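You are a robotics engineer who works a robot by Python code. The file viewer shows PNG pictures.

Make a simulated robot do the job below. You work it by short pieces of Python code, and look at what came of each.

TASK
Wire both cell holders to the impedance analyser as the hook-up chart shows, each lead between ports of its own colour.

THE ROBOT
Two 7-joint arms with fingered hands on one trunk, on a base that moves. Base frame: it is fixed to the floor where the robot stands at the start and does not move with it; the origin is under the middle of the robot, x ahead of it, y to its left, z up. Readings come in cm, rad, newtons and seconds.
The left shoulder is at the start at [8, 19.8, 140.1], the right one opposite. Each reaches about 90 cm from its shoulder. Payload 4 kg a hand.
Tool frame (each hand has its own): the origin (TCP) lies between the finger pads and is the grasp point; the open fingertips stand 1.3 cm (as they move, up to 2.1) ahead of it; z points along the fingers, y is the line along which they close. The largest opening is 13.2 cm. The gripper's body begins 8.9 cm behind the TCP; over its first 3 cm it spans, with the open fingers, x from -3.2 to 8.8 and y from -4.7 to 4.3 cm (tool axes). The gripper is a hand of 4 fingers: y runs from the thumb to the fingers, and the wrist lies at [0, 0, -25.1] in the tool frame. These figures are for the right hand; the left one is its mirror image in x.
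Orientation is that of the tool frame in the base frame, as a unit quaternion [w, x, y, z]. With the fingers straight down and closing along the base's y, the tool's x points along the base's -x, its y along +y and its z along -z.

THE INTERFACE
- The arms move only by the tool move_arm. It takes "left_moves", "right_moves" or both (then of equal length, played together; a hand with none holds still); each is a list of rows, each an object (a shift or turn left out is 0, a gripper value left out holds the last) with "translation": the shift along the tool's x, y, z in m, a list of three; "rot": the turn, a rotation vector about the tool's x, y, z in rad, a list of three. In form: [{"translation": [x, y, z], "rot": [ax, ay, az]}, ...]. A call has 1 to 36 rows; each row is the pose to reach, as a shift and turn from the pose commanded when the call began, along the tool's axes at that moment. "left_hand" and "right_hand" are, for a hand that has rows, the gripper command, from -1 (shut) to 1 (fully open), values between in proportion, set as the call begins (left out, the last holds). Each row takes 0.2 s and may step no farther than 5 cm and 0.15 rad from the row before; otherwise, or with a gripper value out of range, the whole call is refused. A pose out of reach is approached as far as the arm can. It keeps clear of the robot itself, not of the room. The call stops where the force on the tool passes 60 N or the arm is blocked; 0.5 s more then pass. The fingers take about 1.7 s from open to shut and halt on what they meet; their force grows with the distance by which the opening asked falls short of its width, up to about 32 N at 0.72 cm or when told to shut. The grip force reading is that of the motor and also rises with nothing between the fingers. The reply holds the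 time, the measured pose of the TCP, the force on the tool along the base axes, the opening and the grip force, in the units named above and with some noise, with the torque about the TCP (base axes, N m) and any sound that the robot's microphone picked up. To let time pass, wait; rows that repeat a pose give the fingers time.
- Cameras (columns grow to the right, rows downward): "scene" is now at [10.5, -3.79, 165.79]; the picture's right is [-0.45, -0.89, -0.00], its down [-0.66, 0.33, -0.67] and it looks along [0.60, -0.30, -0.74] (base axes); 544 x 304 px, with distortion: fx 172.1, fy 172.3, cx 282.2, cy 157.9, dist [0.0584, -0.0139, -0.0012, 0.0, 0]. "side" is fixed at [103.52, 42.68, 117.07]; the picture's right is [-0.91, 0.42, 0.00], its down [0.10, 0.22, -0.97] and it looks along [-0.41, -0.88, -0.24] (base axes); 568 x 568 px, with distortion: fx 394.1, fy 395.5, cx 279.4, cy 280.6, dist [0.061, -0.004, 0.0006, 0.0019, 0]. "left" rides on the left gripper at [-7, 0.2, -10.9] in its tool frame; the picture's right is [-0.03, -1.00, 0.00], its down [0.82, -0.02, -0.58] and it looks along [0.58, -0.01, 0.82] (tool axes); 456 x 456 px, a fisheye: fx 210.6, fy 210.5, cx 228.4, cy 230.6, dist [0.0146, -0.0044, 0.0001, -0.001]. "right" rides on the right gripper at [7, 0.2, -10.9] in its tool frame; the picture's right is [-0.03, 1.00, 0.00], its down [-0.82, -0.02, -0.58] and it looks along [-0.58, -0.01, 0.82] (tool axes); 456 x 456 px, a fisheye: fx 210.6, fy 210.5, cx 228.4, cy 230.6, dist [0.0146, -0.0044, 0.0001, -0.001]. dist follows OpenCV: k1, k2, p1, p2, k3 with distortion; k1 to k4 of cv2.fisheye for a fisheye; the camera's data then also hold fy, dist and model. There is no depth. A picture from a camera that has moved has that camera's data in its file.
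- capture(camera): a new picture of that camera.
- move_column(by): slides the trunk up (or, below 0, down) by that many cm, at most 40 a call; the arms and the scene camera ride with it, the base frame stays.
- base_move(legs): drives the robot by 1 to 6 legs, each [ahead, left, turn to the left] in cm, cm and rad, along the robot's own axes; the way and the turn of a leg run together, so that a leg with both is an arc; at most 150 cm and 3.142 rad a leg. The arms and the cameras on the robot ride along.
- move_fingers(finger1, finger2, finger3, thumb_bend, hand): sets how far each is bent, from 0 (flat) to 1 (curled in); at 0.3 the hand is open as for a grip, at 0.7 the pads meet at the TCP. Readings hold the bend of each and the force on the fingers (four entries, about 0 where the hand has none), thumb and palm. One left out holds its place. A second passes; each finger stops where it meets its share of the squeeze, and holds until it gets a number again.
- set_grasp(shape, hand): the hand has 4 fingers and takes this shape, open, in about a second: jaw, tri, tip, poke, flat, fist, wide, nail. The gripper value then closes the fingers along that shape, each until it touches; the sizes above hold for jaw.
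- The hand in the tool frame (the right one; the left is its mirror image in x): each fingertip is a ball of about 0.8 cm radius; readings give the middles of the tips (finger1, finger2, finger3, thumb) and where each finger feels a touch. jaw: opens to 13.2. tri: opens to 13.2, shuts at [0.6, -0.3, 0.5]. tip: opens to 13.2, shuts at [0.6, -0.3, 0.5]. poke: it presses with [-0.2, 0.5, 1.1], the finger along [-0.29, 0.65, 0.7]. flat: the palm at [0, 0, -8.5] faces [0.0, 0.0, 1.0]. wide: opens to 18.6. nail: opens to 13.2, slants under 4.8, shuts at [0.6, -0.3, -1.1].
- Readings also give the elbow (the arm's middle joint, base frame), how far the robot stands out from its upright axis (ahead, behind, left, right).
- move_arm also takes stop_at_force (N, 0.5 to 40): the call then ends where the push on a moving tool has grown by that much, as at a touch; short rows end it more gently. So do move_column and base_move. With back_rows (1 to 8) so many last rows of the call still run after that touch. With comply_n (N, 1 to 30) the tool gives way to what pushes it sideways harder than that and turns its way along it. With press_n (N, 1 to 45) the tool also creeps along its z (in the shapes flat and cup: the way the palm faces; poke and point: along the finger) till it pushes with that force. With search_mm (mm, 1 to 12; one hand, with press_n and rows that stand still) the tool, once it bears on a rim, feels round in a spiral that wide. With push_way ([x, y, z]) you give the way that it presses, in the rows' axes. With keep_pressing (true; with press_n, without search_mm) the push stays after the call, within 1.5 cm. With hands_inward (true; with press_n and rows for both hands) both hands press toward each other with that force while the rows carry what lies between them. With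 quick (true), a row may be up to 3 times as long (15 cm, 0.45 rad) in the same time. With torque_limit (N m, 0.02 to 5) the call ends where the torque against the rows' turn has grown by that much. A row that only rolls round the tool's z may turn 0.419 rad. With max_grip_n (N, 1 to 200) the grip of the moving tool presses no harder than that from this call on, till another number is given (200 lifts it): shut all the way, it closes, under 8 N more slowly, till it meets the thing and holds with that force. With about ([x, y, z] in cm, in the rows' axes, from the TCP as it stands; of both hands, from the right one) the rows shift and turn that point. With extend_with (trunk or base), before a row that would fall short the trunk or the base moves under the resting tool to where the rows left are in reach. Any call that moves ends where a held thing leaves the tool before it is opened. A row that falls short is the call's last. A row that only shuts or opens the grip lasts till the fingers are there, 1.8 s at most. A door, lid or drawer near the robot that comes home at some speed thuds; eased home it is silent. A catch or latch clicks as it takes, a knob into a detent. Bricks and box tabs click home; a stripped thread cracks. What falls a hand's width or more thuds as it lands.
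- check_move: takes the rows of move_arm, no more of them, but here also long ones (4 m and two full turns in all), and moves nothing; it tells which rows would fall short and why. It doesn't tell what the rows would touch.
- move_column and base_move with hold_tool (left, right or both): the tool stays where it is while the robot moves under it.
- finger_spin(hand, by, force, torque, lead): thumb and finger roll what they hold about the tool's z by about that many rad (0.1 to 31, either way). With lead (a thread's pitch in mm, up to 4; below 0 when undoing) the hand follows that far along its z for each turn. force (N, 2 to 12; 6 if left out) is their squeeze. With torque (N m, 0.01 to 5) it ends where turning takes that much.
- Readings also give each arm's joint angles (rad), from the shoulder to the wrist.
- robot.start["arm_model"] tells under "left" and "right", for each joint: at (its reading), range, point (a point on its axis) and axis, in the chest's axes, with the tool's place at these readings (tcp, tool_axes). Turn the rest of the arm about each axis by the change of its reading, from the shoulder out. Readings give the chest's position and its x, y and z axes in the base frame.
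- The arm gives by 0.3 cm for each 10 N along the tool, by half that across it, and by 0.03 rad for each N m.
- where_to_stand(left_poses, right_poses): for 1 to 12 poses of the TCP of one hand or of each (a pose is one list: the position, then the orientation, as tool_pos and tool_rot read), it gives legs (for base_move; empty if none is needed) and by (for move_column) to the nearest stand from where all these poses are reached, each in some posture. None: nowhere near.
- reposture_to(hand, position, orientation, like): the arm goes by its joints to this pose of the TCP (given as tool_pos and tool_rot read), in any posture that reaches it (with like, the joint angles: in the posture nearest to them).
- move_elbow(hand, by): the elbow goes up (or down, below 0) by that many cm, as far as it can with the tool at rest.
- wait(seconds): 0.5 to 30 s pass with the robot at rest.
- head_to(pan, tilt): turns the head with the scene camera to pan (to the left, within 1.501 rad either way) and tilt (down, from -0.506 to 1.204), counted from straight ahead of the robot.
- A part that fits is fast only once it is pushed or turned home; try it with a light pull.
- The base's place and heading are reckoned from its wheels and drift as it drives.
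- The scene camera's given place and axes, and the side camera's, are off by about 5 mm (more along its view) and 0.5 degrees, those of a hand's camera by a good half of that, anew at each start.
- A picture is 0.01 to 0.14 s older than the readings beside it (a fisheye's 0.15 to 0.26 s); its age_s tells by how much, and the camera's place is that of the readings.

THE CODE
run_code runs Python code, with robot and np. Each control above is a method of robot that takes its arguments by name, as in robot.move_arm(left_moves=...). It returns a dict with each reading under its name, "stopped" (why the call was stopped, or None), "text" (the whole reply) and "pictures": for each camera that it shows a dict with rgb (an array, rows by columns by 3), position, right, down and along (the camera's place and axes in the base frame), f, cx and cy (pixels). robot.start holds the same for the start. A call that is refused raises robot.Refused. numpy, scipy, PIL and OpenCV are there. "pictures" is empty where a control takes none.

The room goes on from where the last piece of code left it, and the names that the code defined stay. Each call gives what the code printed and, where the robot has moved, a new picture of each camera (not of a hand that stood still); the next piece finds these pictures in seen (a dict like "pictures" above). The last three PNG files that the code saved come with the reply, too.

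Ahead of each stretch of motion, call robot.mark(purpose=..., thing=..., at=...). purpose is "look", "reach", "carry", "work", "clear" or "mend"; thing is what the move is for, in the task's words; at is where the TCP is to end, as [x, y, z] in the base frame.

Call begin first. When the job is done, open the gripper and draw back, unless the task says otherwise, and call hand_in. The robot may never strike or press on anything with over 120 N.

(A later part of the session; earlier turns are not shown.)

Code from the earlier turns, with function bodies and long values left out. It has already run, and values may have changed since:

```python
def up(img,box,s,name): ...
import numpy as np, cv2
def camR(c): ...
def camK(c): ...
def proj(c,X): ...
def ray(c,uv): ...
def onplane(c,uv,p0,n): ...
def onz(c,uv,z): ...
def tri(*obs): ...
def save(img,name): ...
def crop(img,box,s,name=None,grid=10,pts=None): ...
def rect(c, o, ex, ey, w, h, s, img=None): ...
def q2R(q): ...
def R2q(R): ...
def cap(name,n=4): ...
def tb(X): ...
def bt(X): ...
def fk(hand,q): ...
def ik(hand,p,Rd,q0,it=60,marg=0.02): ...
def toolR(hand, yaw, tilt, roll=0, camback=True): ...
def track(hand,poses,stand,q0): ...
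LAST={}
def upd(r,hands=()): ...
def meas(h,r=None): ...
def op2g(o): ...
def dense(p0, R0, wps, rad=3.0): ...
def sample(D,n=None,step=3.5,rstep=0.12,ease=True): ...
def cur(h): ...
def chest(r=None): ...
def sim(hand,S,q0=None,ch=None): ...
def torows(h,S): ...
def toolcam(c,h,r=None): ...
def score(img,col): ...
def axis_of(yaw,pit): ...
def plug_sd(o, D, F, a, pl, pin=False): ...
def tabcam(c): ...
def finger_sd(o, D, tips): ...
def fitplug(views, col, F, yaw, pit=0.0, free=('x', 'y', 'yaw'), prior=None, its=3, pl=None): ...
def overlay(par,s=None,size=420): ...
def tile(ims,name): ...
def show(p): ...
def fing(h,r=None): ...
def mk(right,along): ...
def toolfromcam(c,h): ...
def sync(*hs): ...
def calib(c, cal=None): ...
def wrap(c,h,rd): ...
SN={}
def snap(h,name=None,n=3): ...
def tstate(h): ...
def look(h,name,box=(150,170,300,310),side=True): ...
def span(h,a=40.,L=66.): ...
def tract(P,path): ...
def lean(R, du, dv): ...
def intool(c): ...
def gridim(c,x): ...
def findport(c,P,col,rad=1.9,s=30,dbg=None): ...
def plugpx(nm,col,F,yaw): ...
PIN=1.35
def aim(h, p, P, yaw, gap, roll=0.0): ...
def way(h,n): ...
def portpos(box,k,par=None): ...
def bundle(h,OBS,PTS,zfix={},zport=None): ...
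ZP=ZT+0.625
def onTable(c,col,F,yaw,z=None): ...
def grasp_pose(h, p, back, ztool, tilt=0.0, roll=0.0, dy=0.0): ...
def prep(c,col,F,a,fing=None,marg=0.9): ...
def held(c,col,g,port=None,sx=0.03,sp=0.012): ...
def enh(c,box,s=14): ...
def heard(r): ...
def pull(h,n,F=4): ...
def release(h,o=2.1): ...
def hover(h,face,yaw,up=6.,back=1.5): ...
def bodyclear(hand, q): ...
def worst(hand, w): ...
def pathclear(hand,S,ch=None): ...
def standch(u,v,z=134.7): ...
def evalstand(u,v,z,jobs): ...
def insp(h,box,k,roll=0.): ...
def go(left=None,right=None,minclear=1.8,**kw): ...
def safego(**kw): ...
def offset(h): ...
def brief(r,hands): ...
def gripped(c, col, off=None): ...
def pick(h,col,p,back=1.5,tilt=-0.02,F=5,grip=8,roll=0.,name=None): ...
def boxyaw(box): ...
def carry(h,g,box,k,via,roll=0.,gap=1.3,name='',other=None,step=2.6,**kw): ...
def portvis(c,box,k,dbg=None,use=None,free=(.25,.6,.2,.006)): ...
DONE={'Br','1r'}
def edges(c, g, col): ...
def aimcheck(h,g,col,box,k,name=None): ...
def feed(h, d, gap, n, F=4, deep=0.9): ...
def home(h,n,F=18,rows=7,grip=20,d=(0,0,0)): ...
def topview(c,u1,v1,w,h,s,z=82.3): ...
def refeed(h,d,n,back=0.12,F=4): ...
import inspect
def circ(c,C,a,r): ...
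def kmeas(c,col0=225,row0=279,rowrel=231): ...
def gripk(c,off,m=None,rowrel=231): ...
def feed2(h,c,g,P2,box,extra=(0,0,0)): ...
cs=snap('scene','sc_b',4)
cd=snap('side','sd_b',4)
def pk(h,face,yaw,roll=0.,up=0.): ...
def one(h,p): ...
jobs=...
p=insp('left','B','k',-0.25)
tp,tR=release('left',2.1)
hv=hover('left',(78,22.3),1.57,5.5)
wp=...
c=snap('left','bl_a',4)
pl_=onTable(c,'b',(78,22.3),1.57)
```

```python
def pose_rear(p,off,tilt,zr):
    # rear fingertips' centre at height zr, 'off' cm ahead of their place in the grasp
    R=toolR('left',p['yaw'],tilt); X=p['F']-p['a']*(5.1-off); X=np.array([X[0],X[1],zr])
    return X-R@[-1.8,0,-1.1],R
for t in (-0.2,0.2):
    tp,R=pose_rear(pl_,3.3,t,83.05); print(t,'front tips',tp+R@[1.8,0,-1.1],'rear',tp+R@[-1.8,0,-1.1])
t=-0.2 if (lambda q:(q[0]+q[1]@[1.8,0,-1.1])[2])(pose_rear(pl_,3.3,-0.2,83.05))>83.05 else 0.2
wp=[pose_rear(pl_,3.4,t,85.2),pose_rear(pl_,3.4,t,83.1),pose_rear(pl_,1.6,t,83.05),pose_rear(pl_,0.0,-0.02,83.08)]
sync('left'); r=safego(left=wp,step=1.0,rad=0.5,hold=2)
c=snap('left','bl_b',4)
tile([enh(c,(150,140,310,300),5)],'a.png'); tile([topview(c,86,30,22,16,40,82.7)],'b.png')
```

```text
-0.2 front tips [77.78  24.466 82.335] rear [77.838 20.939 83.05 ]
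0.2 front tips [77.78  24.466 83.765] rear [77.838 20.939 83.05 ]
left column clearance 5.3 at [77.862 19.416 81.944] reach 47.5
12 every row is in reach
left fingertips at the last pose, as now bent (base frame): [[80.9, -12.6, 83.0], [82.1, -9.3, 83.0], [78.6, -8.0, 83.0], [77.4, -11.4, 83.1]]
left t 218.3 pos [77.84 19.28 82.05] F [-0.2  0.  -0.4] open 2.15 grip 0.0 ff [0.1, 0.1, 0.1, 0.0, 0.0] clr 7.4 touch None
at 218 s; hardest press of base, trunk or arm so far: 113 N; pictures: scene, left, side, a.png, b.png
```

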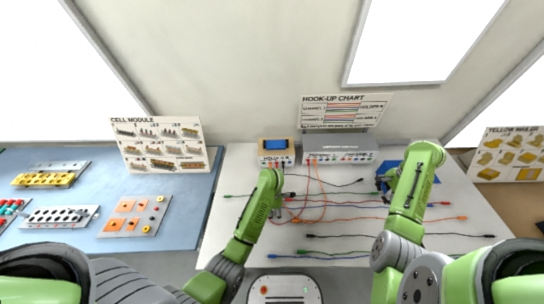

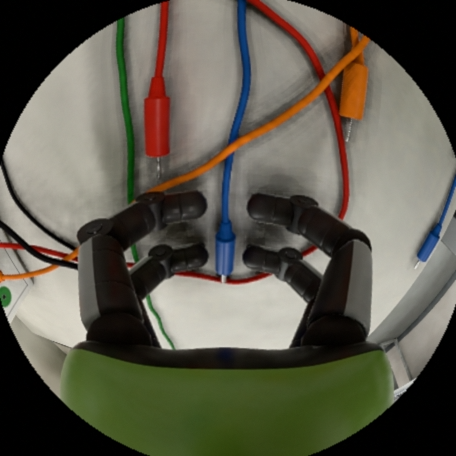

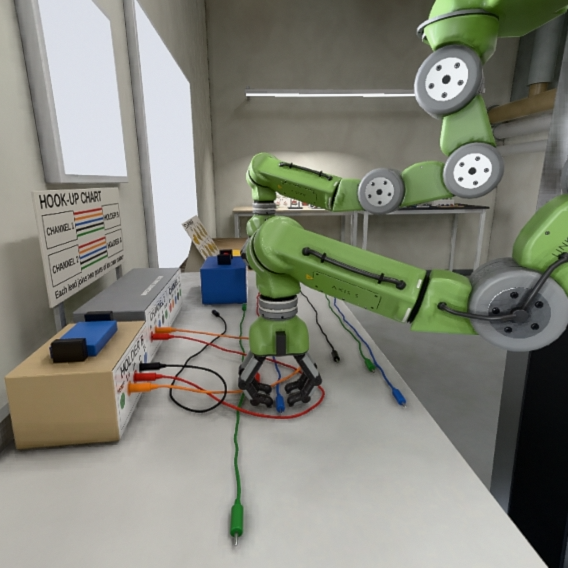

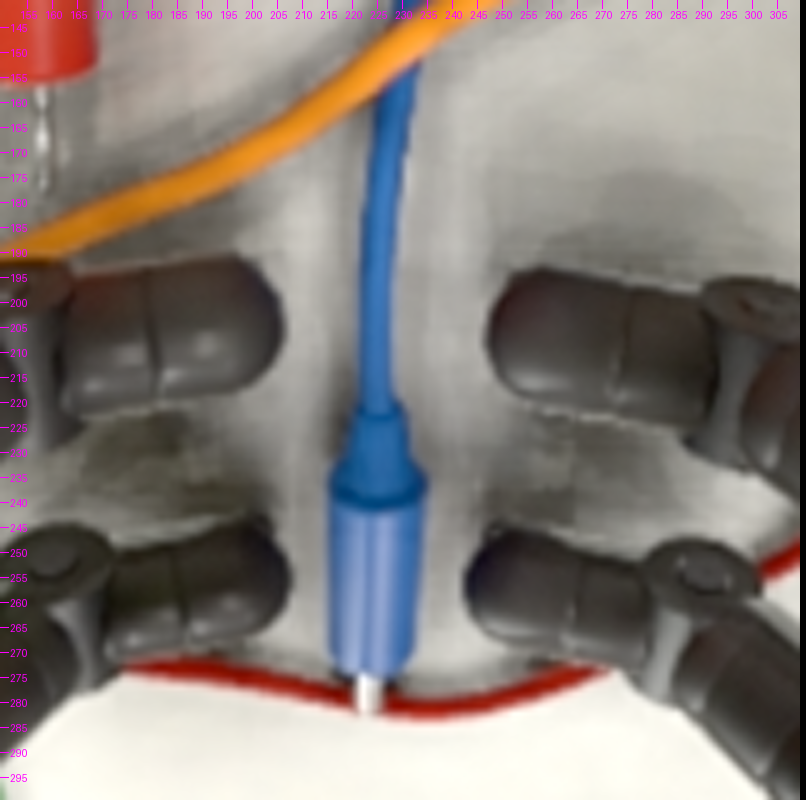

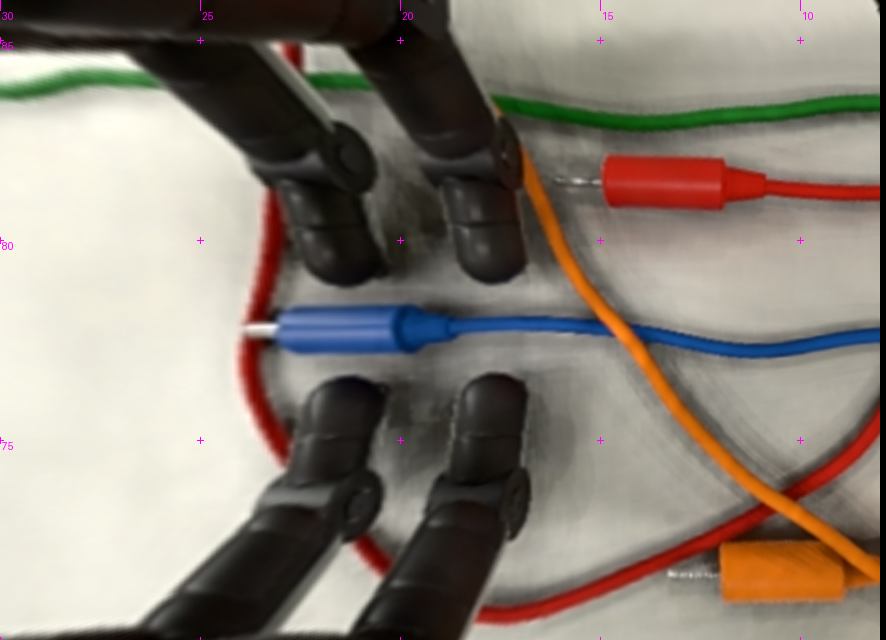

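```python
def pick(h,col,p,back=1.5,tilt=-0.02,F=5,grip=8,roll=0.,name=None,down=True,o=None):
    g=grasp_pose(h,p,back,-0.55,tilt=tilt,roll=roll)
    robot.mark(purpose="reach",thing=name or "plug",at=[float(x) for x in bt(g[0]-[0,0,.4])])
    sync(h)
    if down:
        a={h:[g]}
        if o: a[h[0]+'o']=o
        go(**a,step=1.6,hold=1,quiet=True); sync(h)
    g=grasp_pose(h,p,back,-0.9,tilt=tilt,roll=roll)
    go(**{h:[g]},hold=3,press_n=F,step=0.5)
    r=go(**{h:[cur(h)],h[0]+'o':0},hold=6,press_n=F,max_grip_n=grip)
    if min(LAST[h+'_finger forces'][1:3])<3: upd(robot.wait(seconds=0.5)); print(LAST[h+'_finger forces'])
    c=snap(h,None,4); off=offset(h); print('offset',off,'tips',LAST[h+'_fingertips'],'tool',c['tool'][0])
    if col=='k':
        gg=dict(c=c,off=off)
        try:
            m=kmeas(c); print(m); gg=gripk(c,float(off) if np.isscalar(off) else 0.27,m)
        except Exception as e: print('kmeas',e)
        tile([enh(c,(195,215,260,305),9)],'a.png'); return gg
    gg=gripped(c,col,float(off) if np.isscalar(off) else None); gg['off']=off
    tile(overlay(gg)+[crop(c['rgb'],(150,170,310,300),4,None)],'a.png'); return gg
pl_=onTable(c,'b',pl_['F'][:2],pl_['yaw'])
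gb=pick('left','b',pl_,name="blue lead, left plug",down=False)
```

```text
plug face [77.718 22.6   82.625] yaw 1.594 rms 0.079
left t 219.6 pos [77.98 19.48 81.7 ] F [0.4 0.4 6.4] open 2.13 grip 0.0 ff [1.2, 2.1, 2.4, 0.0, 0.2] clr 7.4 touch [[-1.53, 1.51, -0.3], [2.12, 1.62, -0.43], [1.94, -1.59, -0.39], None]
left t 221.5 pos [77.99 19.51 81.66] F [1.8 0.5 2.7] open 0.41 grip 8.1 ff [1.6, 6.7, 5.7, 0.1, 0.5] clr 7.4 touch [[-1.77, 0.62, -0.31], [1.91, 0.7, -1.05], [1.85, -0.67, -1.11], [-1.78, -0.75, -0.34]]
offset 0.27 tips [[-1.78, 0.63, -1.15], [1.81, 1.21, -1.24], [1.76, -1.17, -1.19], [-1.77, -0.77, -1.04]] tool [77.946 19.16  81.569]
gripped face [ 3.421 -0.002 -0.978] axis [ 0.999  0.026 -0.02 ] rms 0.107
at 222 s; hardest press of base, trunk or arm so far: 113 N; pictures: scene, left, side, a.png
```

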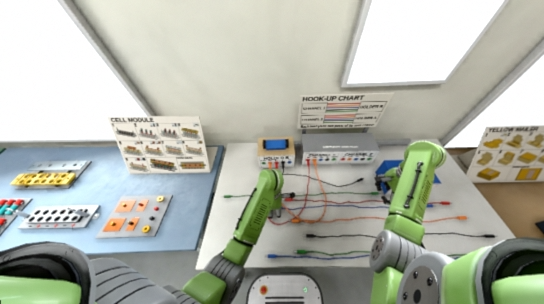

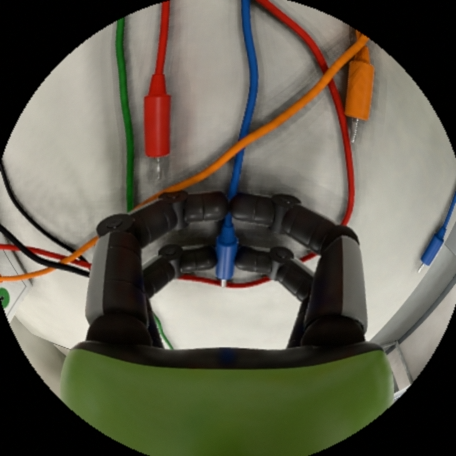

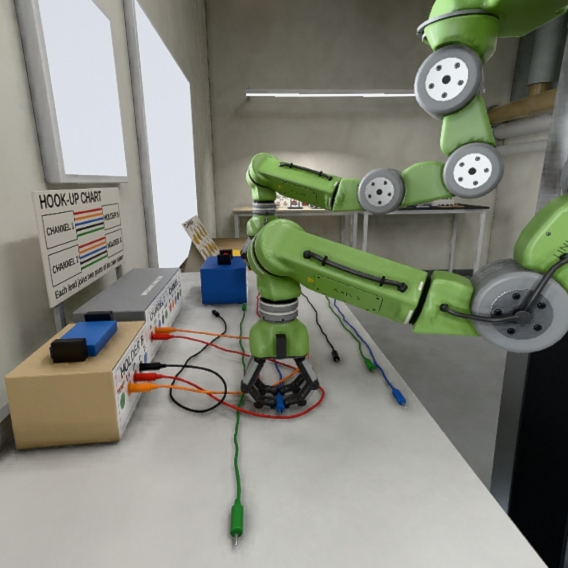

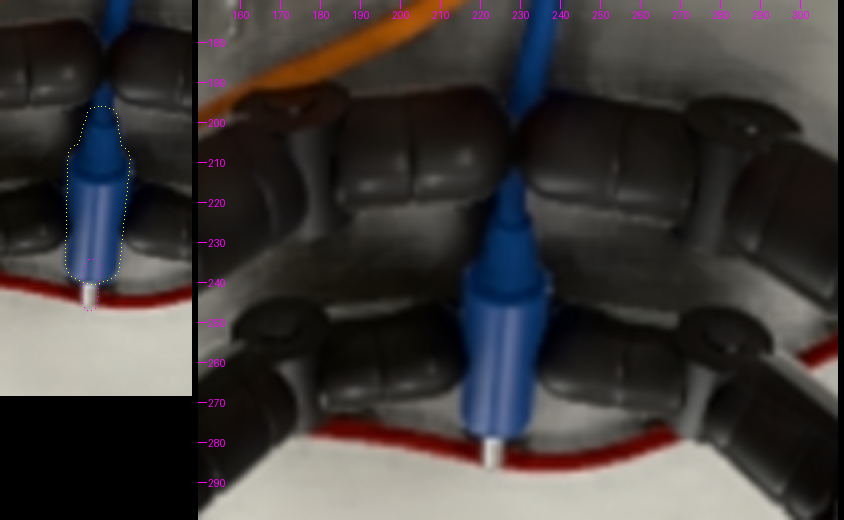

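```python
sync('left','right'); tp,tR=cur('left')
def holdpose(h,g,face,yaw,roll,tilt=-0.02):
    R=toolR(h,yaw,tilt,roll); return np.array(face,float)-R@g['Ft'],R
wl=[(tp+[0,0.3,1.8],tR),holdpose('left',gb,(78,30,85.3),1.57,-0.22),holdpose('left',gb,(78,37,86),1.57,-0.33),holdpose('left',gb,(78,47,86),1.57,-0.33)]
hv=hover('right',(78.3,-28),-1.57,5.5)
robot.mark(purpose="carry",thing="blue lead, drawn left to free its other plug",at=[float(x) for x in bt(wl[-1][0])])
r=safego(left=wl,right=[hv],step=2.4,rad=1.5,hold=3)
print(offset('left'))
c=snap('right','br_a',4); cs=snap('scene',None,3)
tile([topview(c,92,-12,32,24,28,82.5)],'b.png'); tile([topview(cs,108,50,125,55,9)],'a.png')
```

```text
left column clearance 3.3 at [77.838 24.752 84.146] reach 49.9
right column clearance 4.6 at [ 78.367 -24.898  88.304] reach 46.0
12 every row is in reach
left fingertips at the last pose, as now bent (base frame): [[88.5, 10.6, 85.9], [90.4, 13.7, 85.7], [88.2, 14.5, 86.5], [87.3, 11.1, 86.4]]
right fingertips at the last pose, as now bent (base frame): [[66.4, -50.4, 88.3], [65.1, -53.8, 88.2], [61.6, -52.4, 88.2], [63.0, -49.1, 88.3]]
left t 225.7 pos [77.76 43.75 84.96] F [ 0.1 -0.3  0.1] open 0.37 grip 8.3 ff [0.1, 5.7, 5.5, 0.1, 0.0] clr 9.4 touch [None, [1.87, 0.55, -1.17], [1.82, -0.7, -1.1], None]
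right t 225.7 pos [ 78.37 -24.74  87.14] F [-0.1 -0.   0.2] open 2.19 grip 0.0 ff [0.0, 0.0, 0.0, 0.0, 0.0] clr 5.2 touch None
0.16
at 226 s; hardest press of base, trunk or arm so far: 113 N; pictures: scene, right, left, side, b.png, a.png
```

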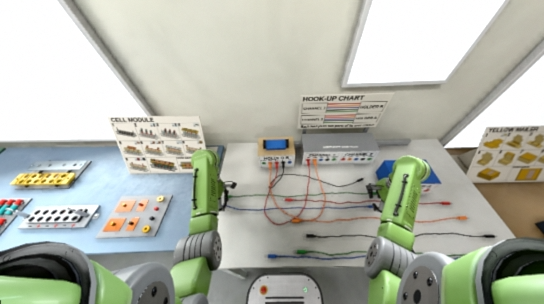

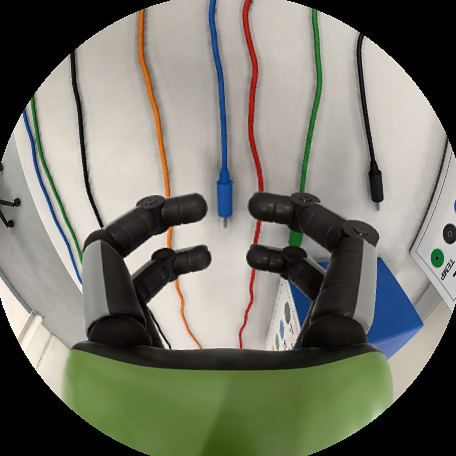

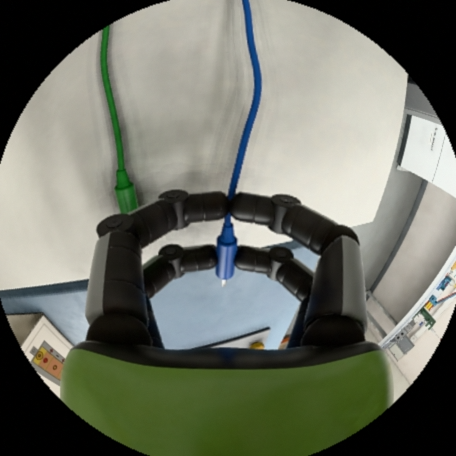

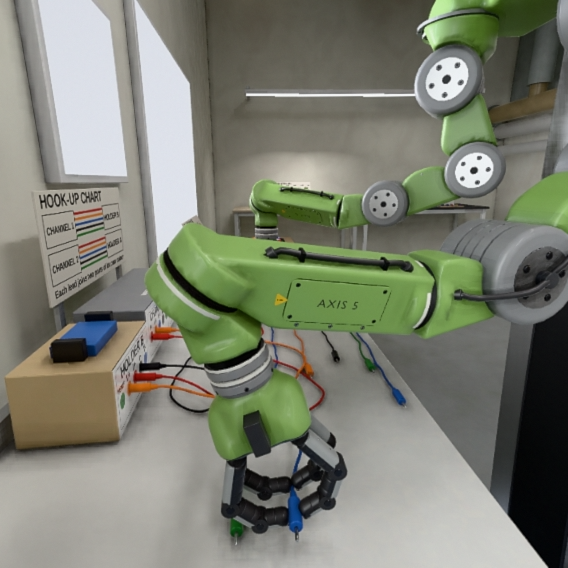

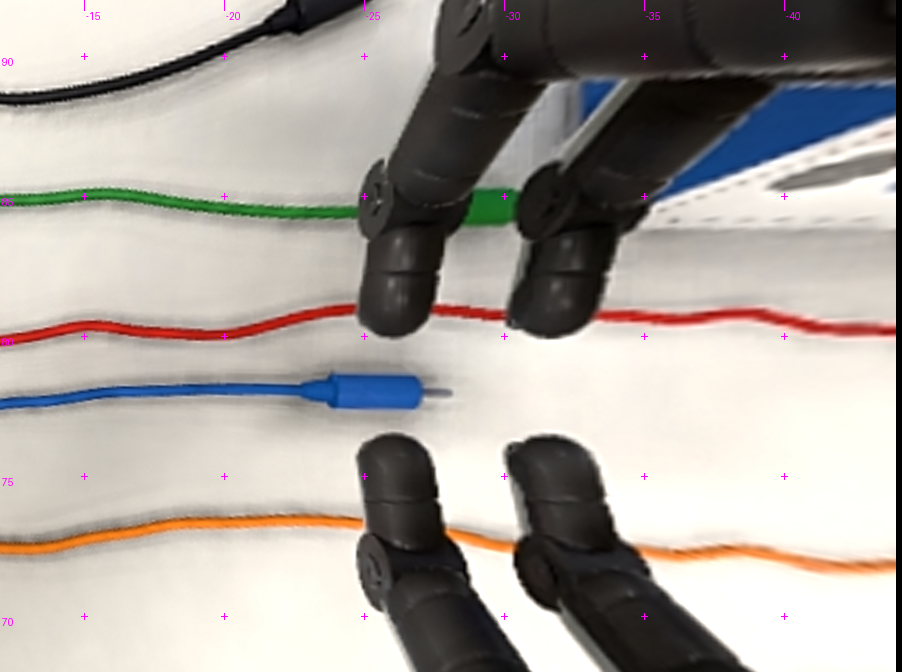

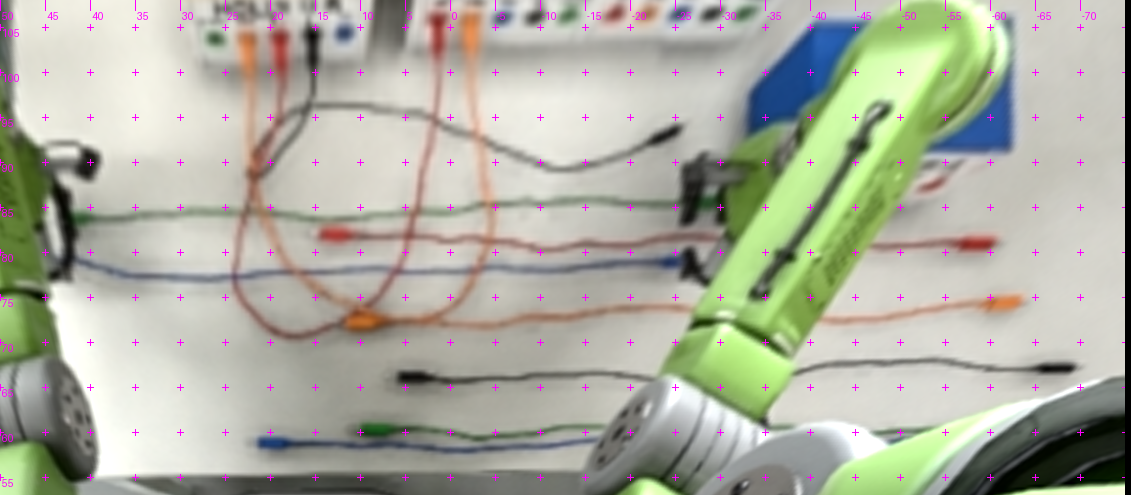

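```python
pr_=onTable(c,'b',(78.0,-26.8),-1.57)
gbr=pick('right','b',pr_,name="blue lead, right plug",o=1.75)
```

```text
plug face [ 77.988 -26.736  82.625] yaw -1.587 rms 0.077
right t 228.1 pos [ 78.14 -23.23  81.62] F [-0.5  1.7  6.3] open 1.76 grip 0.0 ff [0.1, 1.2, 1.9, 0.1, 0.3] clr 5.5 touch [None, [-2.03, 1.56, -0.33], [-2.03, -1.5, -0.2], [1.83, -1.68, -0.31]]
right t 230.0 pos [ 78.15 -23.36  81.73] F [0.8 1.1 2.8] open 0.18 grip 7.6 ff [0.0, 6.5, 6.7, 0.0, 0.0] clr 5.5 touch [None, [-1.84, 0.61, -1.05], [-1.97, -0.68, -1.13], None]
offset 0.13 tips [[1.75, 0.79, -1.1], [-1.77, 1.16, -1.16], [-1.78, -1.28, -1.15], [1.84, -0.68, -1.15]] tool [ 77.994 -23.305  81.82 ]
gripped face [-3.149 -0.116 -0.996] axis [-0.999 -0.036 -0.025] rms 0.093
at 230 s; hardest press of base, trunk or arm so far: 113 N; pictures: scene, right, side, a.png
```

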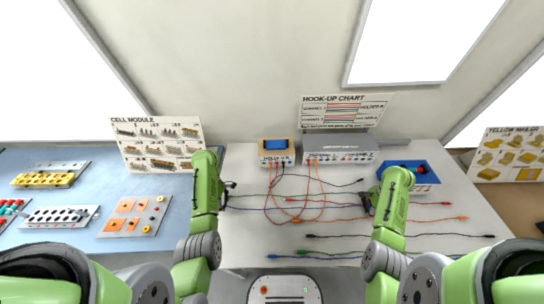

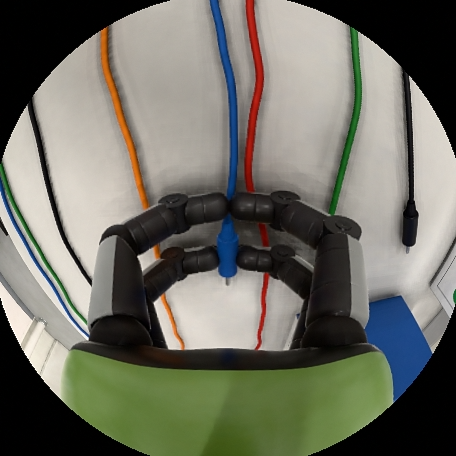

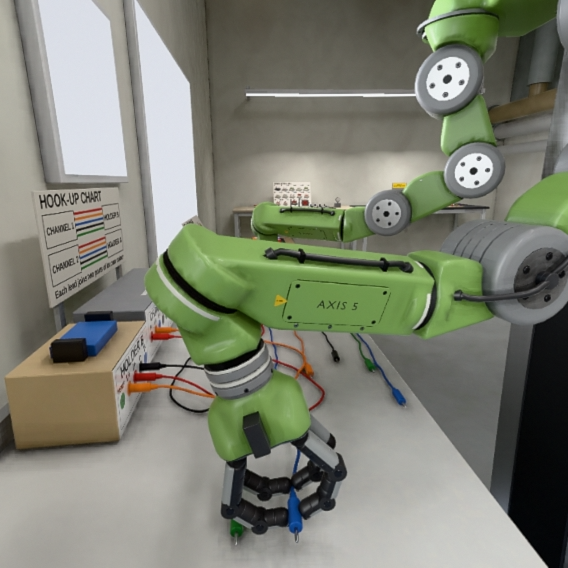

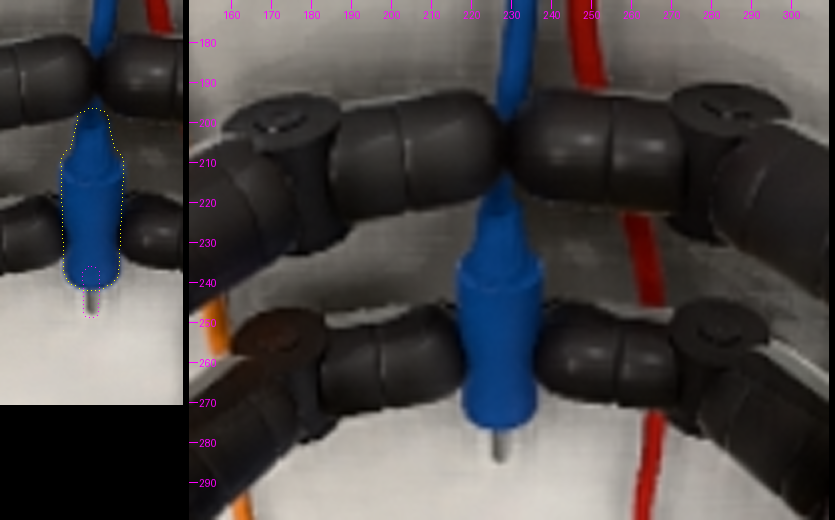

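```python
sync('left','right'); print(tb(chest()[0]))
DZ=float(round(chest()[0][2]-126.0,1)); print(DZ)
def prepose(h,g,box,k,roll,gap=1.3,shift=(0,0,0)):
    return aim(h,g,portpos(box,k)+np.array(shift,float),boxyaw(box),gap,roll)
TL=prepose('left',gb,'B','b',-0.24,shift=(0,0.24,0.1)); TR=prepose('right',gbr,'1','b',-0.25,shift=(0,0.2,0.1))
up_=np.array([0,0,DZ])
tp,tR=cur('right')
wl=[holdpose('left',gb,(80,39,89.5),1.5,-0.33),(np.array([84,26,92.]),toolR('left',0.85,0,-0.3)),(np.array([89,15.5,93.]),toolR('left',0.2,0,-0.25)),(TL[0]+up_,TL[1])]
wr=[(tp+[0,0.3,3.0],tR),(np.array([82,-18,89.]),toolR('right',-1.1,0,-0.05)),(np.array([88,-9,92.5]),toolR('right',-0.35,0,-0.2)),(TR[0]+up_,TR[1])]
robot.mark(purpose="carry",thing="blue lead to Holder B's and channel 1's blue ports",at=[float(x) for x in bt(TL[0])])
r=safego(left=wl,right=wr,step=2.6,rad=2.5,hold=0)
r=robot.move_column(by=-DZ); upd(r); print(r['stopped'],tb(chest()[0]),offset('left'),offset('right'))
cL=snap('left','bl_c',4); cR=snap('right','br_c',4); print(cL['tool'][0],TL[0],cR['tool'][0],TR[0])
```

```text
[ 35.693  15.54  133.82 ]
7.8
left column clearance 7.8 at [79.277 36.539 88.185] reach 61.5
right column clearance 4.0 at [ 79.008 -21.738  85.878] reach 56.1
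18 every row is in reach
left fingertips at the last pose, as now bent (base frame): [[90.7, -23.2, 94.7], [93.9, -24.8, 94.6], [94.6, -22.6, 95.2], [91.1, -21.9, 95.0]]
right fingertips at the last pose, as now bent (base frame): [[86.7, -38.2, 94.7], [90.2, -39.1, 94.7], [89.4, -41.3, 94.1], [86.3, -39.5, 94.3]]
left t 234.7 pos [94.6  12.29 93.52] F [-0.4  0.8 -0.7] open 0.33 grip 7.8 ff [0.0, 5.6, 5.4, 0.0, 0.1] clr 17.7 touch [None, [1.84, 0.61, -1.12], [1.78, -0.68, -0.96], None]
right t 234.7 pos [96.68 -4.62 93.3 ] F [ 0.2 -0.2 -0.3] open 0.17 grip 7.8 ff [0.1, 6.6, 7.0, 0.0, 0.0] clr 17.4 touch [None, [-1.81, 0.63, -1.08], [-1.93, -0.77, -1.04], None]
None [ 35.97   15.519 126.32 ] 0.28 0.08
[94.506 12.308 85.661] [94.702 12.09  85.918] [96.626 -4.621 85.517] [96.325 -4.509 85.944]
at 237 s; hardest press of base, trunk or arm so far: 113 N; pictures: scene, right, left, side
```

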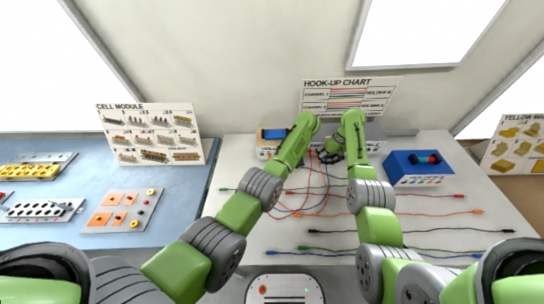

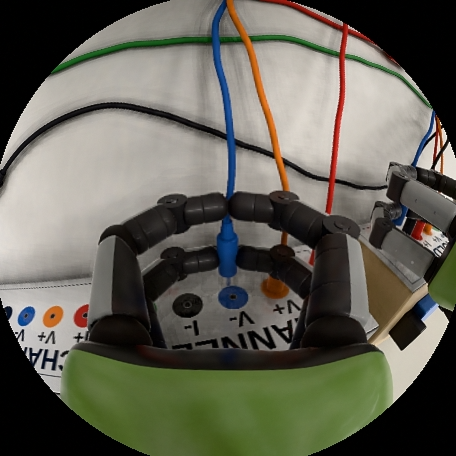

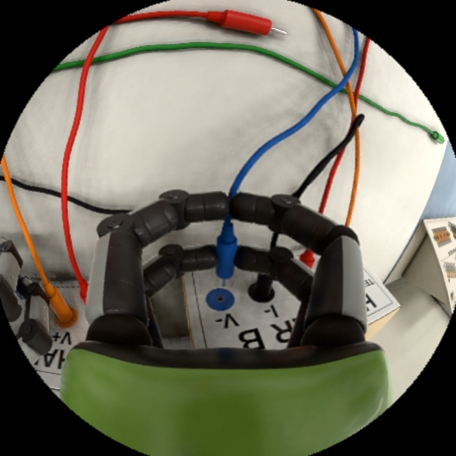

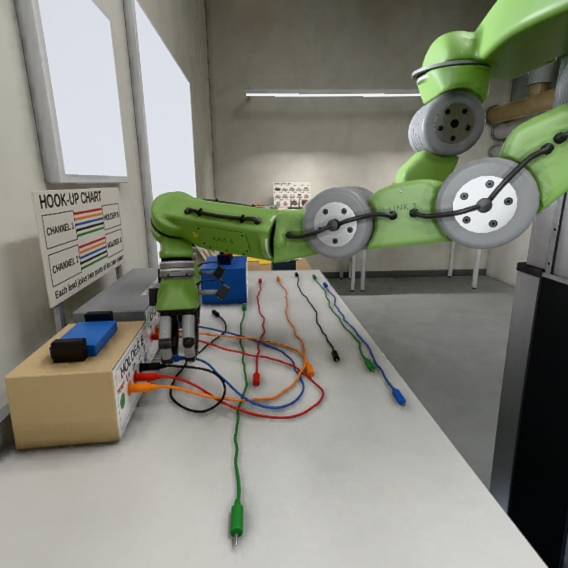

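```python
cL,PL_,hl=aimcheck('left',gb,'b','B','b','bl_d')
cR,PR_,hr=aimcheck('right',gbr,'b','1','b','br_d')
tile([enh(gb['c'],(205,228,250,305),9),enh(cL,(205,228,250,305),9)]+overlay(hl),'b.png')
```

```text
ports seen [('b', 1.0, 1.099)] shift [-0.104  0.189 -0.082 -0.   ] chi2 0.4
held face [ 3.445  0.002 -0.93 ] axis [0.999 0.035 0.007] rms 0.133 tip [99.324 12.351 86.46 ]
port [100.684  12.145  86.64 ] tip-port (as gripped) [-1.383  0.2   -0.092] (refit) [-1.36   0.206 -0.179] px: gripped [223.488 285.749] refit [223.277 285.061] hole [219.836 298.701]
ports seen [('b', 1.0, 1.106), ('k', 1.0, 1.104)] shift [0.033 0.409 0.021 0.001] chi2 0.6
held face [-3.171 -0.104 -0.94 ] axis [-1.    -0.021 -0.002] rms 0.118 tip [101.175  -4.797  86.305]
port [102.184  -4.512  86.753] tip-port (as gripped) [-1.028 -0.34  -0.372] (refit) [-1.009 -0.285 -0.448] px: gripped [226.991 284.58 ] refit [227.463 283.858] hole [232.636 296.535]
at 237 s; hardest press of base, trunk or arm so far: 113 N; pictures: a.png, b.png
```

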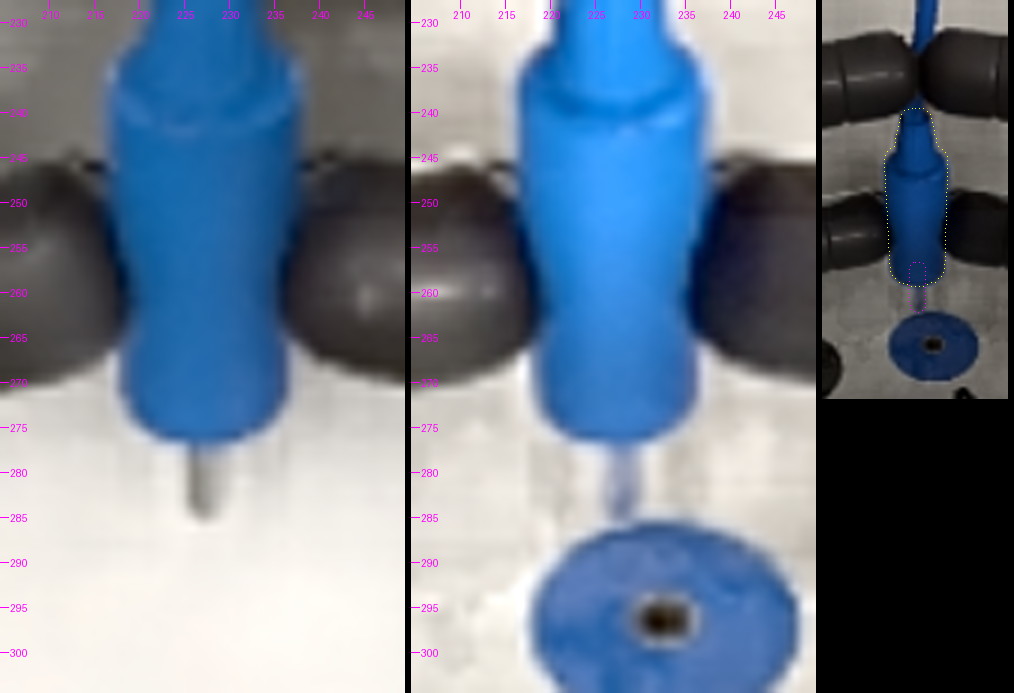

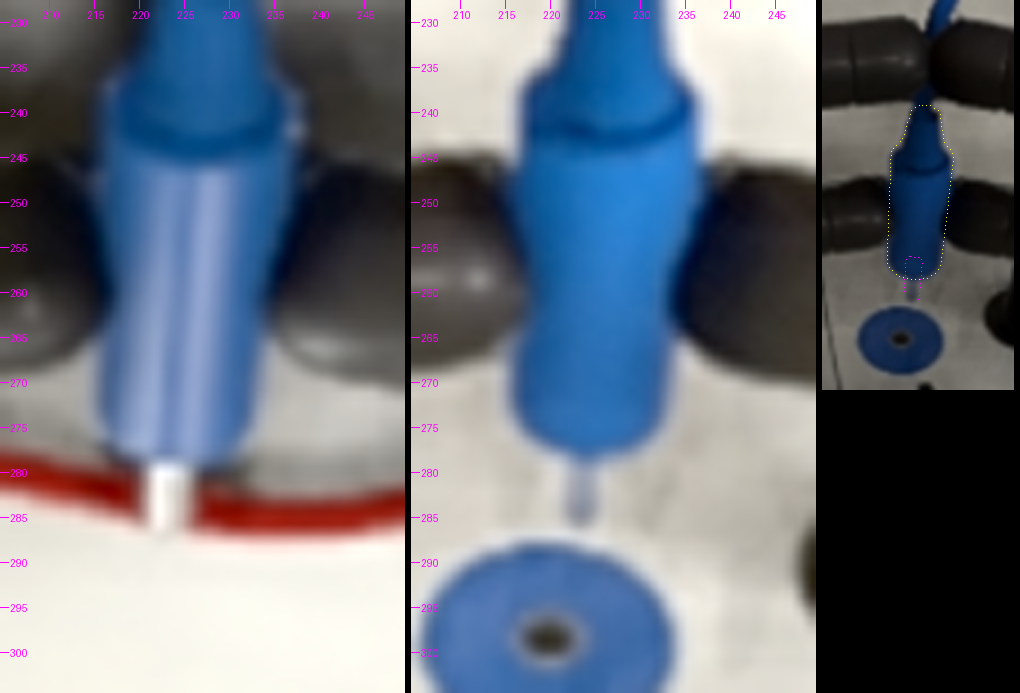

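```python
def insert(h,c,g,P2,box,k,extra=(0,0,0)):
    n=axis_of(boxyaw(box),0); tp,tR=c['tool']; e=tp+tR@(g['Ft']+PIN*g['at'])-P2
    gap=-(e@n)-0.15
    c2=feed2(h,c,g,P2,box,extra); past=(c2['tool'][0]-tp)@n-gap
    print('past',round(past,2),'F',LAST[h+'_contact_force'])
    if past<0.42: print('NOT IN'); return False
    return finish(h,box,k)
def finish(h,box,k,d=(0,0,0.02)):
    n=axis_of(boxyaw(box),0)
    r=home(h,n,F=19,rows=7,d=d)
    ok='snap' in str(heard(r))
    if ok:
        d=pull(h,n,2.5); ok=d>-0.45
        if ok: DONE.add(box+k)
    c=snap(h,None,4); tile([enh(c,(195,230,260,305),9)],'c.png'); print('OK' if ok else 'NOT HOME'); return ok
ok=insert('left',cL,gb,PL_,'B','b',(0,-0.03,0.02))
```

```text
d [ 0.01  -0.282  0.262] gap 1.2240261765714793
left t 239.3 pos [96.52 12.03 85.92] F [1.7 0.5 1.7] open 0.32 grip 7.5 ff [0.0, 5.6, 6.7, 0.0, 0.0] clr 19.4 touch [None, [1.95, 0.61, -1.1], [1.81, -0.71, -0.98], None]
STOPPED stopped in row 6 (left hand): the force on the tool changed by as much as was asked; the c
went [ 1.932 -0.36   0.233] past the expected touch 0.69
past 0.69 F [1.8, -0.2, 1.7]
left t 241.3 pos [97.57 12.07 85.94] F [-17.3  -0.7   4.9] open 0.18 grip 20.1 ff [0.1, 16.1, 22.8, 0.1, 0.0] clr 21.0 touch [None, [1.92, 0.52, -1.21], [1.75, -0.7, -1.07], None]
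  > heard: snap
pressed in 0.95 [ 0.952 -0.092  0.029] ['heard: snap']
left t 242.8 pos [97.05 12.15 85.99] F [ 3.6 -1.   0.3] open 0.03 grip 20.0 ff [0.1, 18.5, 17.2, 0.0, 0.0] clr 20.2 touch [None, [1.91, 0.59, -1.14], [1.85, -0.62, -1.1], None]
pull moved -0.28 []
OK
at 243 s; hardest press of base, trunk or arm so far: 113 N; pictures: scene, left, side, b.png, c.png
```

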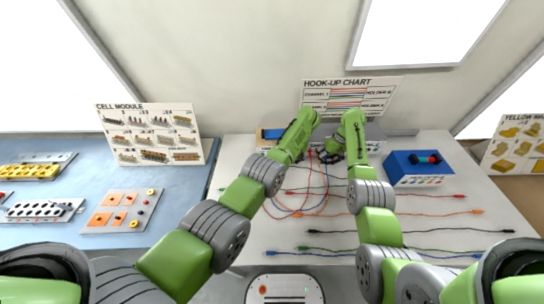

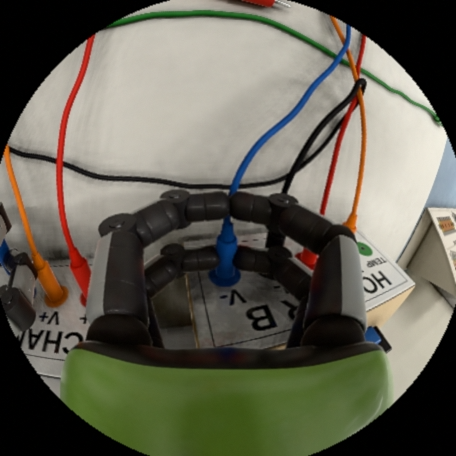

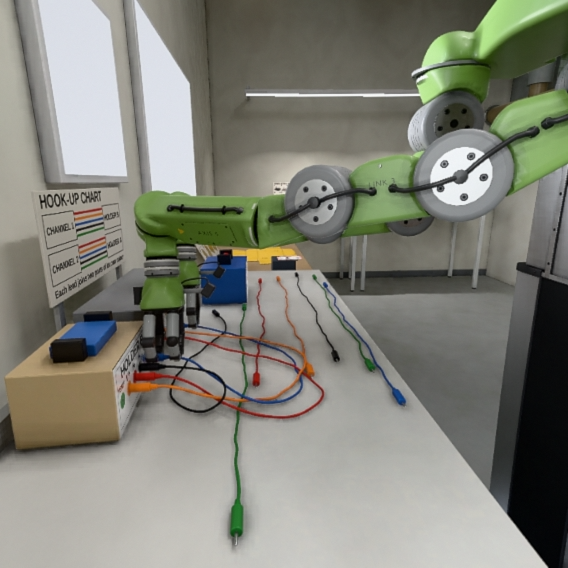

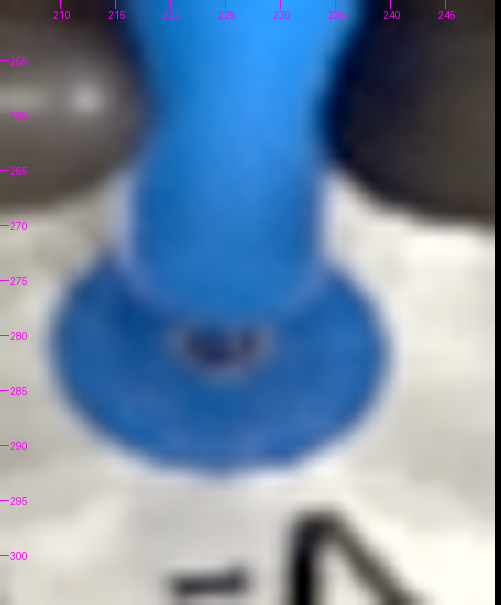

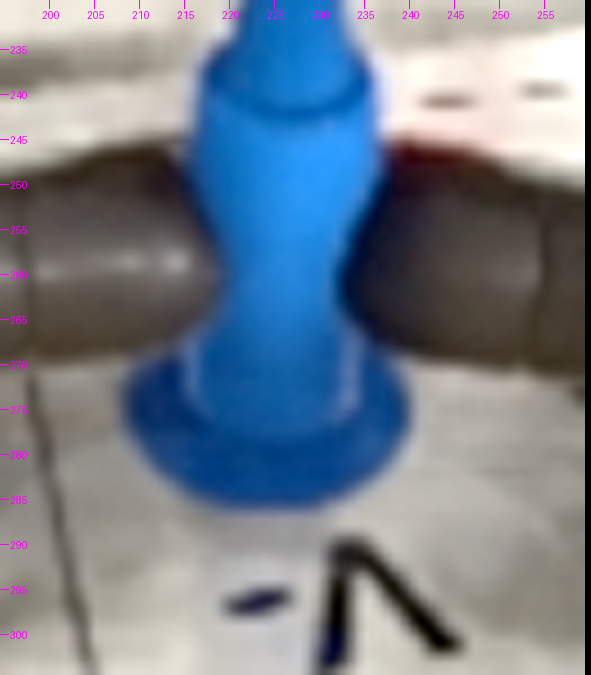

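```python
robot.mark(purpose="clear",thing="blue plug in Holder B",at=[float(x) for x in bt(cur('left')[0])])
release('left',2.1)
cR,PR_,hr=aimcheck('right',gbr,'b','1','b','br_d')
ok=insert('right',cR,gbr,PR_,'1','b',(0,-0.03,0.0))
```

```text
ports seen [('b', 1.0, 1.108), ('k', 1.0, 1.102)] shift [ 0.031  0.408  0.031 -0.   ] chi2 0.5
held face [-3.172 -0.102 -0.938] axis [-1.    -0.02  -0.001] rms 0.121 tip [101.164  -4.797  86.271]
port [102.182  -4.513  86.763] tip-port (as gripped) [-1.036 -0.343 -0.414] (refit) [-1.017 -0.284 -0.493] px: gripped [226.991 284.58 ] refit [227.519 283.828] hole [232.824 297.026]
d [-0.001  0.31   0.564] gap 0.8873844451427261
right t 248.2 pos [98.22 -4.24 85.99] F [ 1.8 -0.8 -0.4] open 0.17 grip 8.0 ff [0.1, 6.6, 8.0, 0.1, 0.0] clr 18.7 touch [None, [-1.77, 0.53, -1.1], [-1.88, -0.69, -1.03], None]
STOPPED stopped in row 6 (right hand): the force on the tool changed by as much as was asked; the 
went [1.4   0.403 0.411] past the expected touch 0.51
past 0.51 F [1.4, -1.4, -0.4]
right t 250.0 pos [99.1  -4.3  85.97] F [-13.8  -0.9   2.5] open 0.05 grip 19.9 ff [0.0, 19.2, 17.5, 0.0, 0.1] clr 19.9 touch [None, [-1.84, 0.46, -1.08], [-1.89, -0.63, -1.17], None]
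  > heard: snap
pressed in 1.1 [ 1.095  0.088 -0.008] ['heard: snap']
right t 251.2 pos [98.74 -4.28 85.92] F [ 6.3 -1.1 -2.1] open 0.05 grip 19.7 ff [0.0, 16.5, 17.8, 0.1, 0.0] clr 19.3 touch [None, [-1.83, 0.48, -1.15], [-1.88, -0.79, -1.15], None]
pull moved -0.18 []
OK
at 251 s; hardest press of base, trunk or arm so far: 113 N; pictures: scene, right, left, side, a.png, b.png, c.png
```

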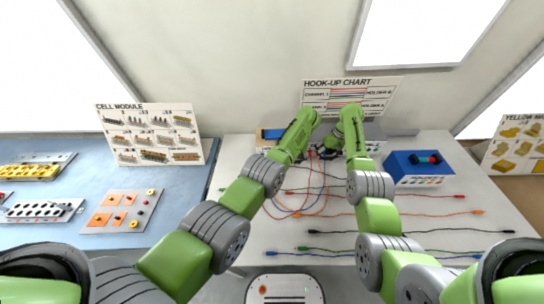

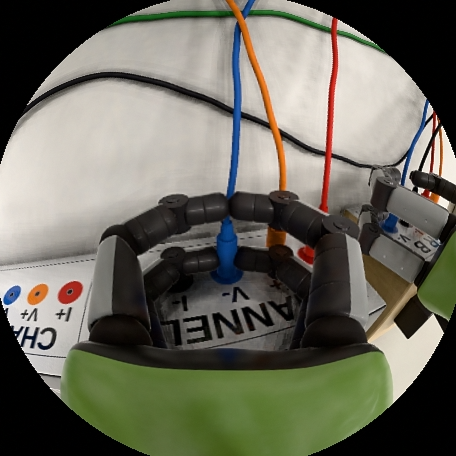

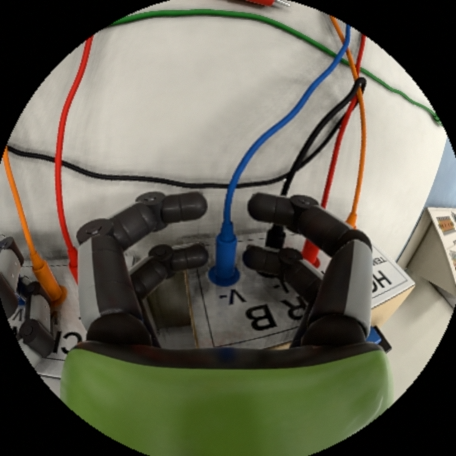

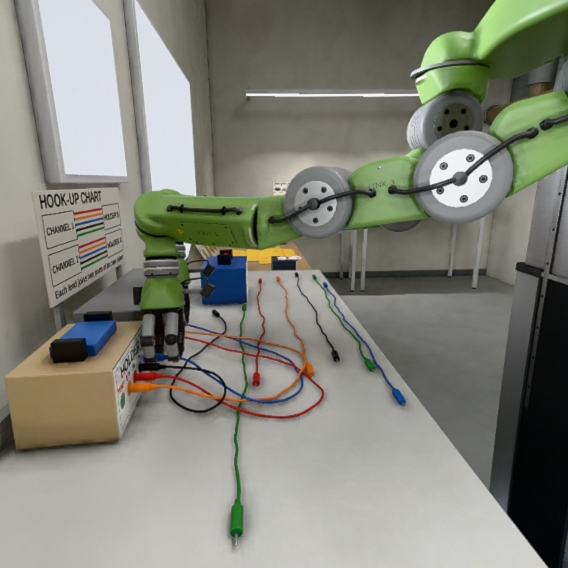

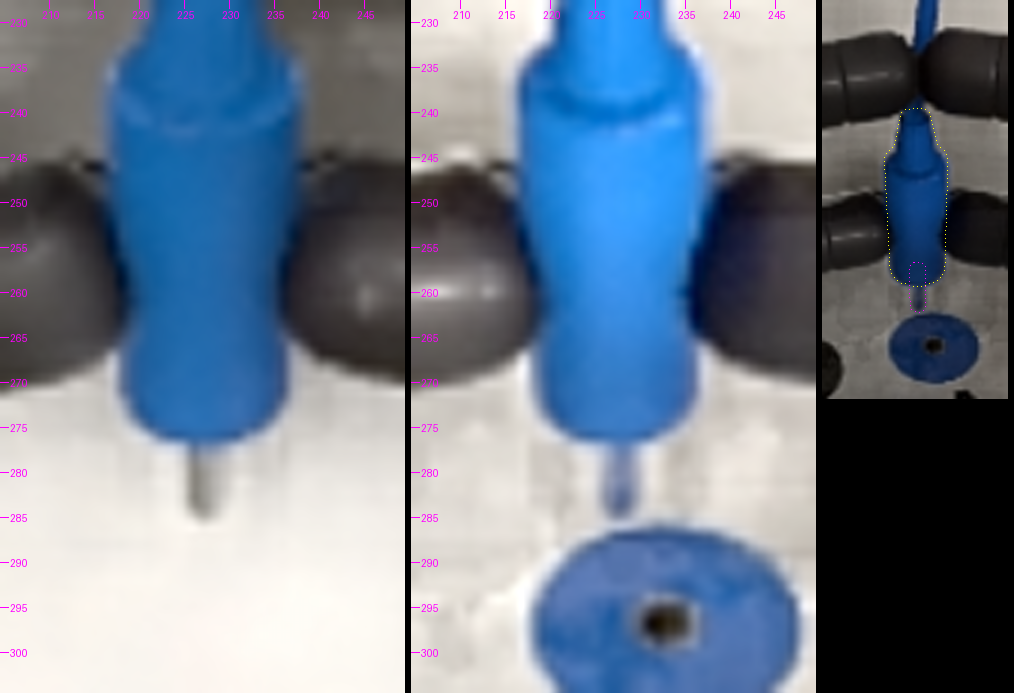

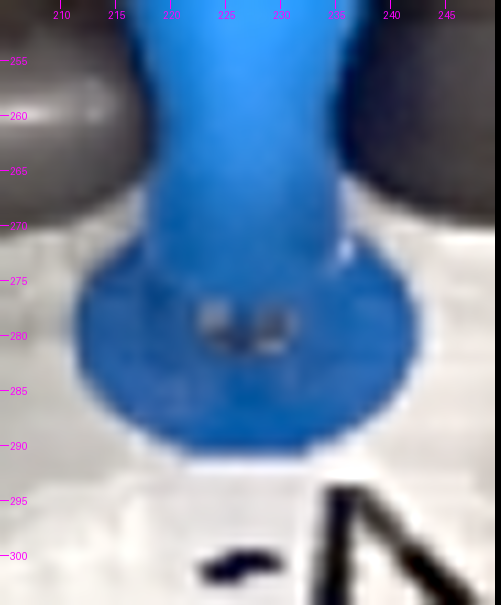

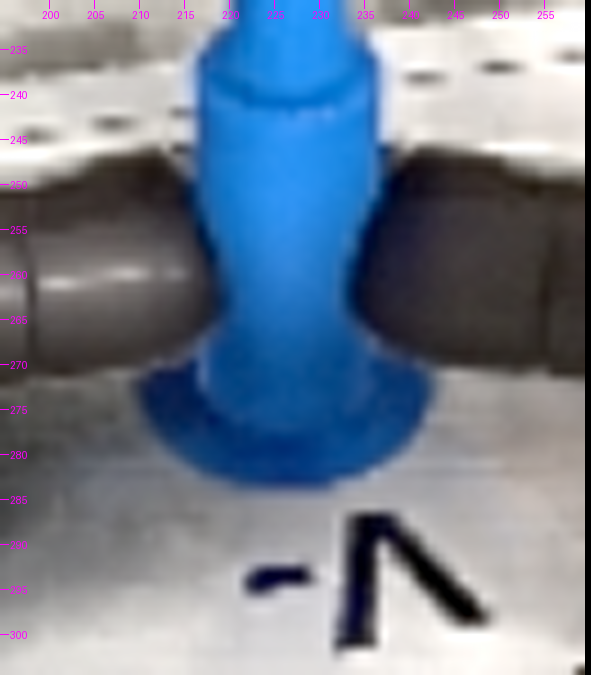

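```python
pr_=onTable(SN['br_a'],'k',(92.6,-25.2),-1.15)
cs=snap('side',None,3); X=onz(cs,(237,536),ZP); print('green L',X)
robot.mark(purpose="clear",thing="blue plug in channel 1",at=[float(x) for x in bt(cur('right')[0]+[0,0,3])])
tp,tR=release('right',2.1); sync('left'); lp,lR=cur('left')
hr_=hover('right',pr_['F'][:2],pr_['yaw'],5.5); hl_=hover('left',(83.7,43.5),1.57,5.5)
wr=[(tp+np.array([-0.5,-0.6,3.2]),tR),(np.array([94,-13,90.5]),toolR('right',-0.5,0,-0.1)),hr_]
wl=[(lp+np.array([-0.5,-0.6,3.2]),lR),(np.array([91,18,92.]),toolR('left',0.4,0,-0.15)),(np.array([86,32,91.]),toolR('left',1.25,0,-0.05)),hl_]
robot.mark(purpose="reach",thing="green lead's left plug and black lead's right plug",at=[float(x) for x in bt(hl_[0])])
r=safego(left=wl,right=wr,step=3.0,rad=2.5,hold=3)
cL=snap('left','gl_a',4); pl_=onTable(cL,'g',(83.7,43.5),1.57)
cR=snap('right','kr_a',4); pr_=onTable(cR,'k',pr_['F'][:2],pr_['yaw'])
tile(overlay(pl_)+overlay(pr_),'a.png')
```

```text
plug face [ 92.559 -25.121  82.625] yaw -1.133 rms 0.121
green L [83.011 44.197 82.625]
left column clearance 4.1 at [83.697 40.181 87.211] reach 63.5
right column clearance 15.8 at [ 92.604 -17.468  88.888] reach 58.3
16 every row is in reach
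left fingertips at the last pose, as now bent (base frame): [[93.7, 4.8, 88.4], [95.1, 8.1, 88.2], [91.6, 9.4, 88.3], [90.2, 6.1, 88.4]]
right fingertips at the last pose, as now bent (base frame): [[78.7, -51.6, 88.4], [78.9, -55.2, 88.3], [75.2, -55.5, 88.3], [74.9, -51.9, 88.4]]
left t 257.6 pos [83.58 40.19 87.19] F [-0.2  1.1  0. ] open 2.15 grip 0.1 ff [0.0, 0.0, 0.1, 0.0, 0.0] clr 7.9 touch None
right t 257.6 pos [ 91.13 -22.08  87.21] F [0.4 0.1 0.5] open 2.18 grip 0.0 ff [0.1, 0.1, 0.0, 0.1, 0.0] clr 14.9 touch None
plug face [83.763 43.958 82.625] yaw 1.59 rms 0.082
plug face [ 92.683 -24.954  82.625] yaw -1.143 rms 0.109
at 258 s; hardest press of base, trunk or arm so far: 113 N; pictures: scene, right, left, side, a.png
```

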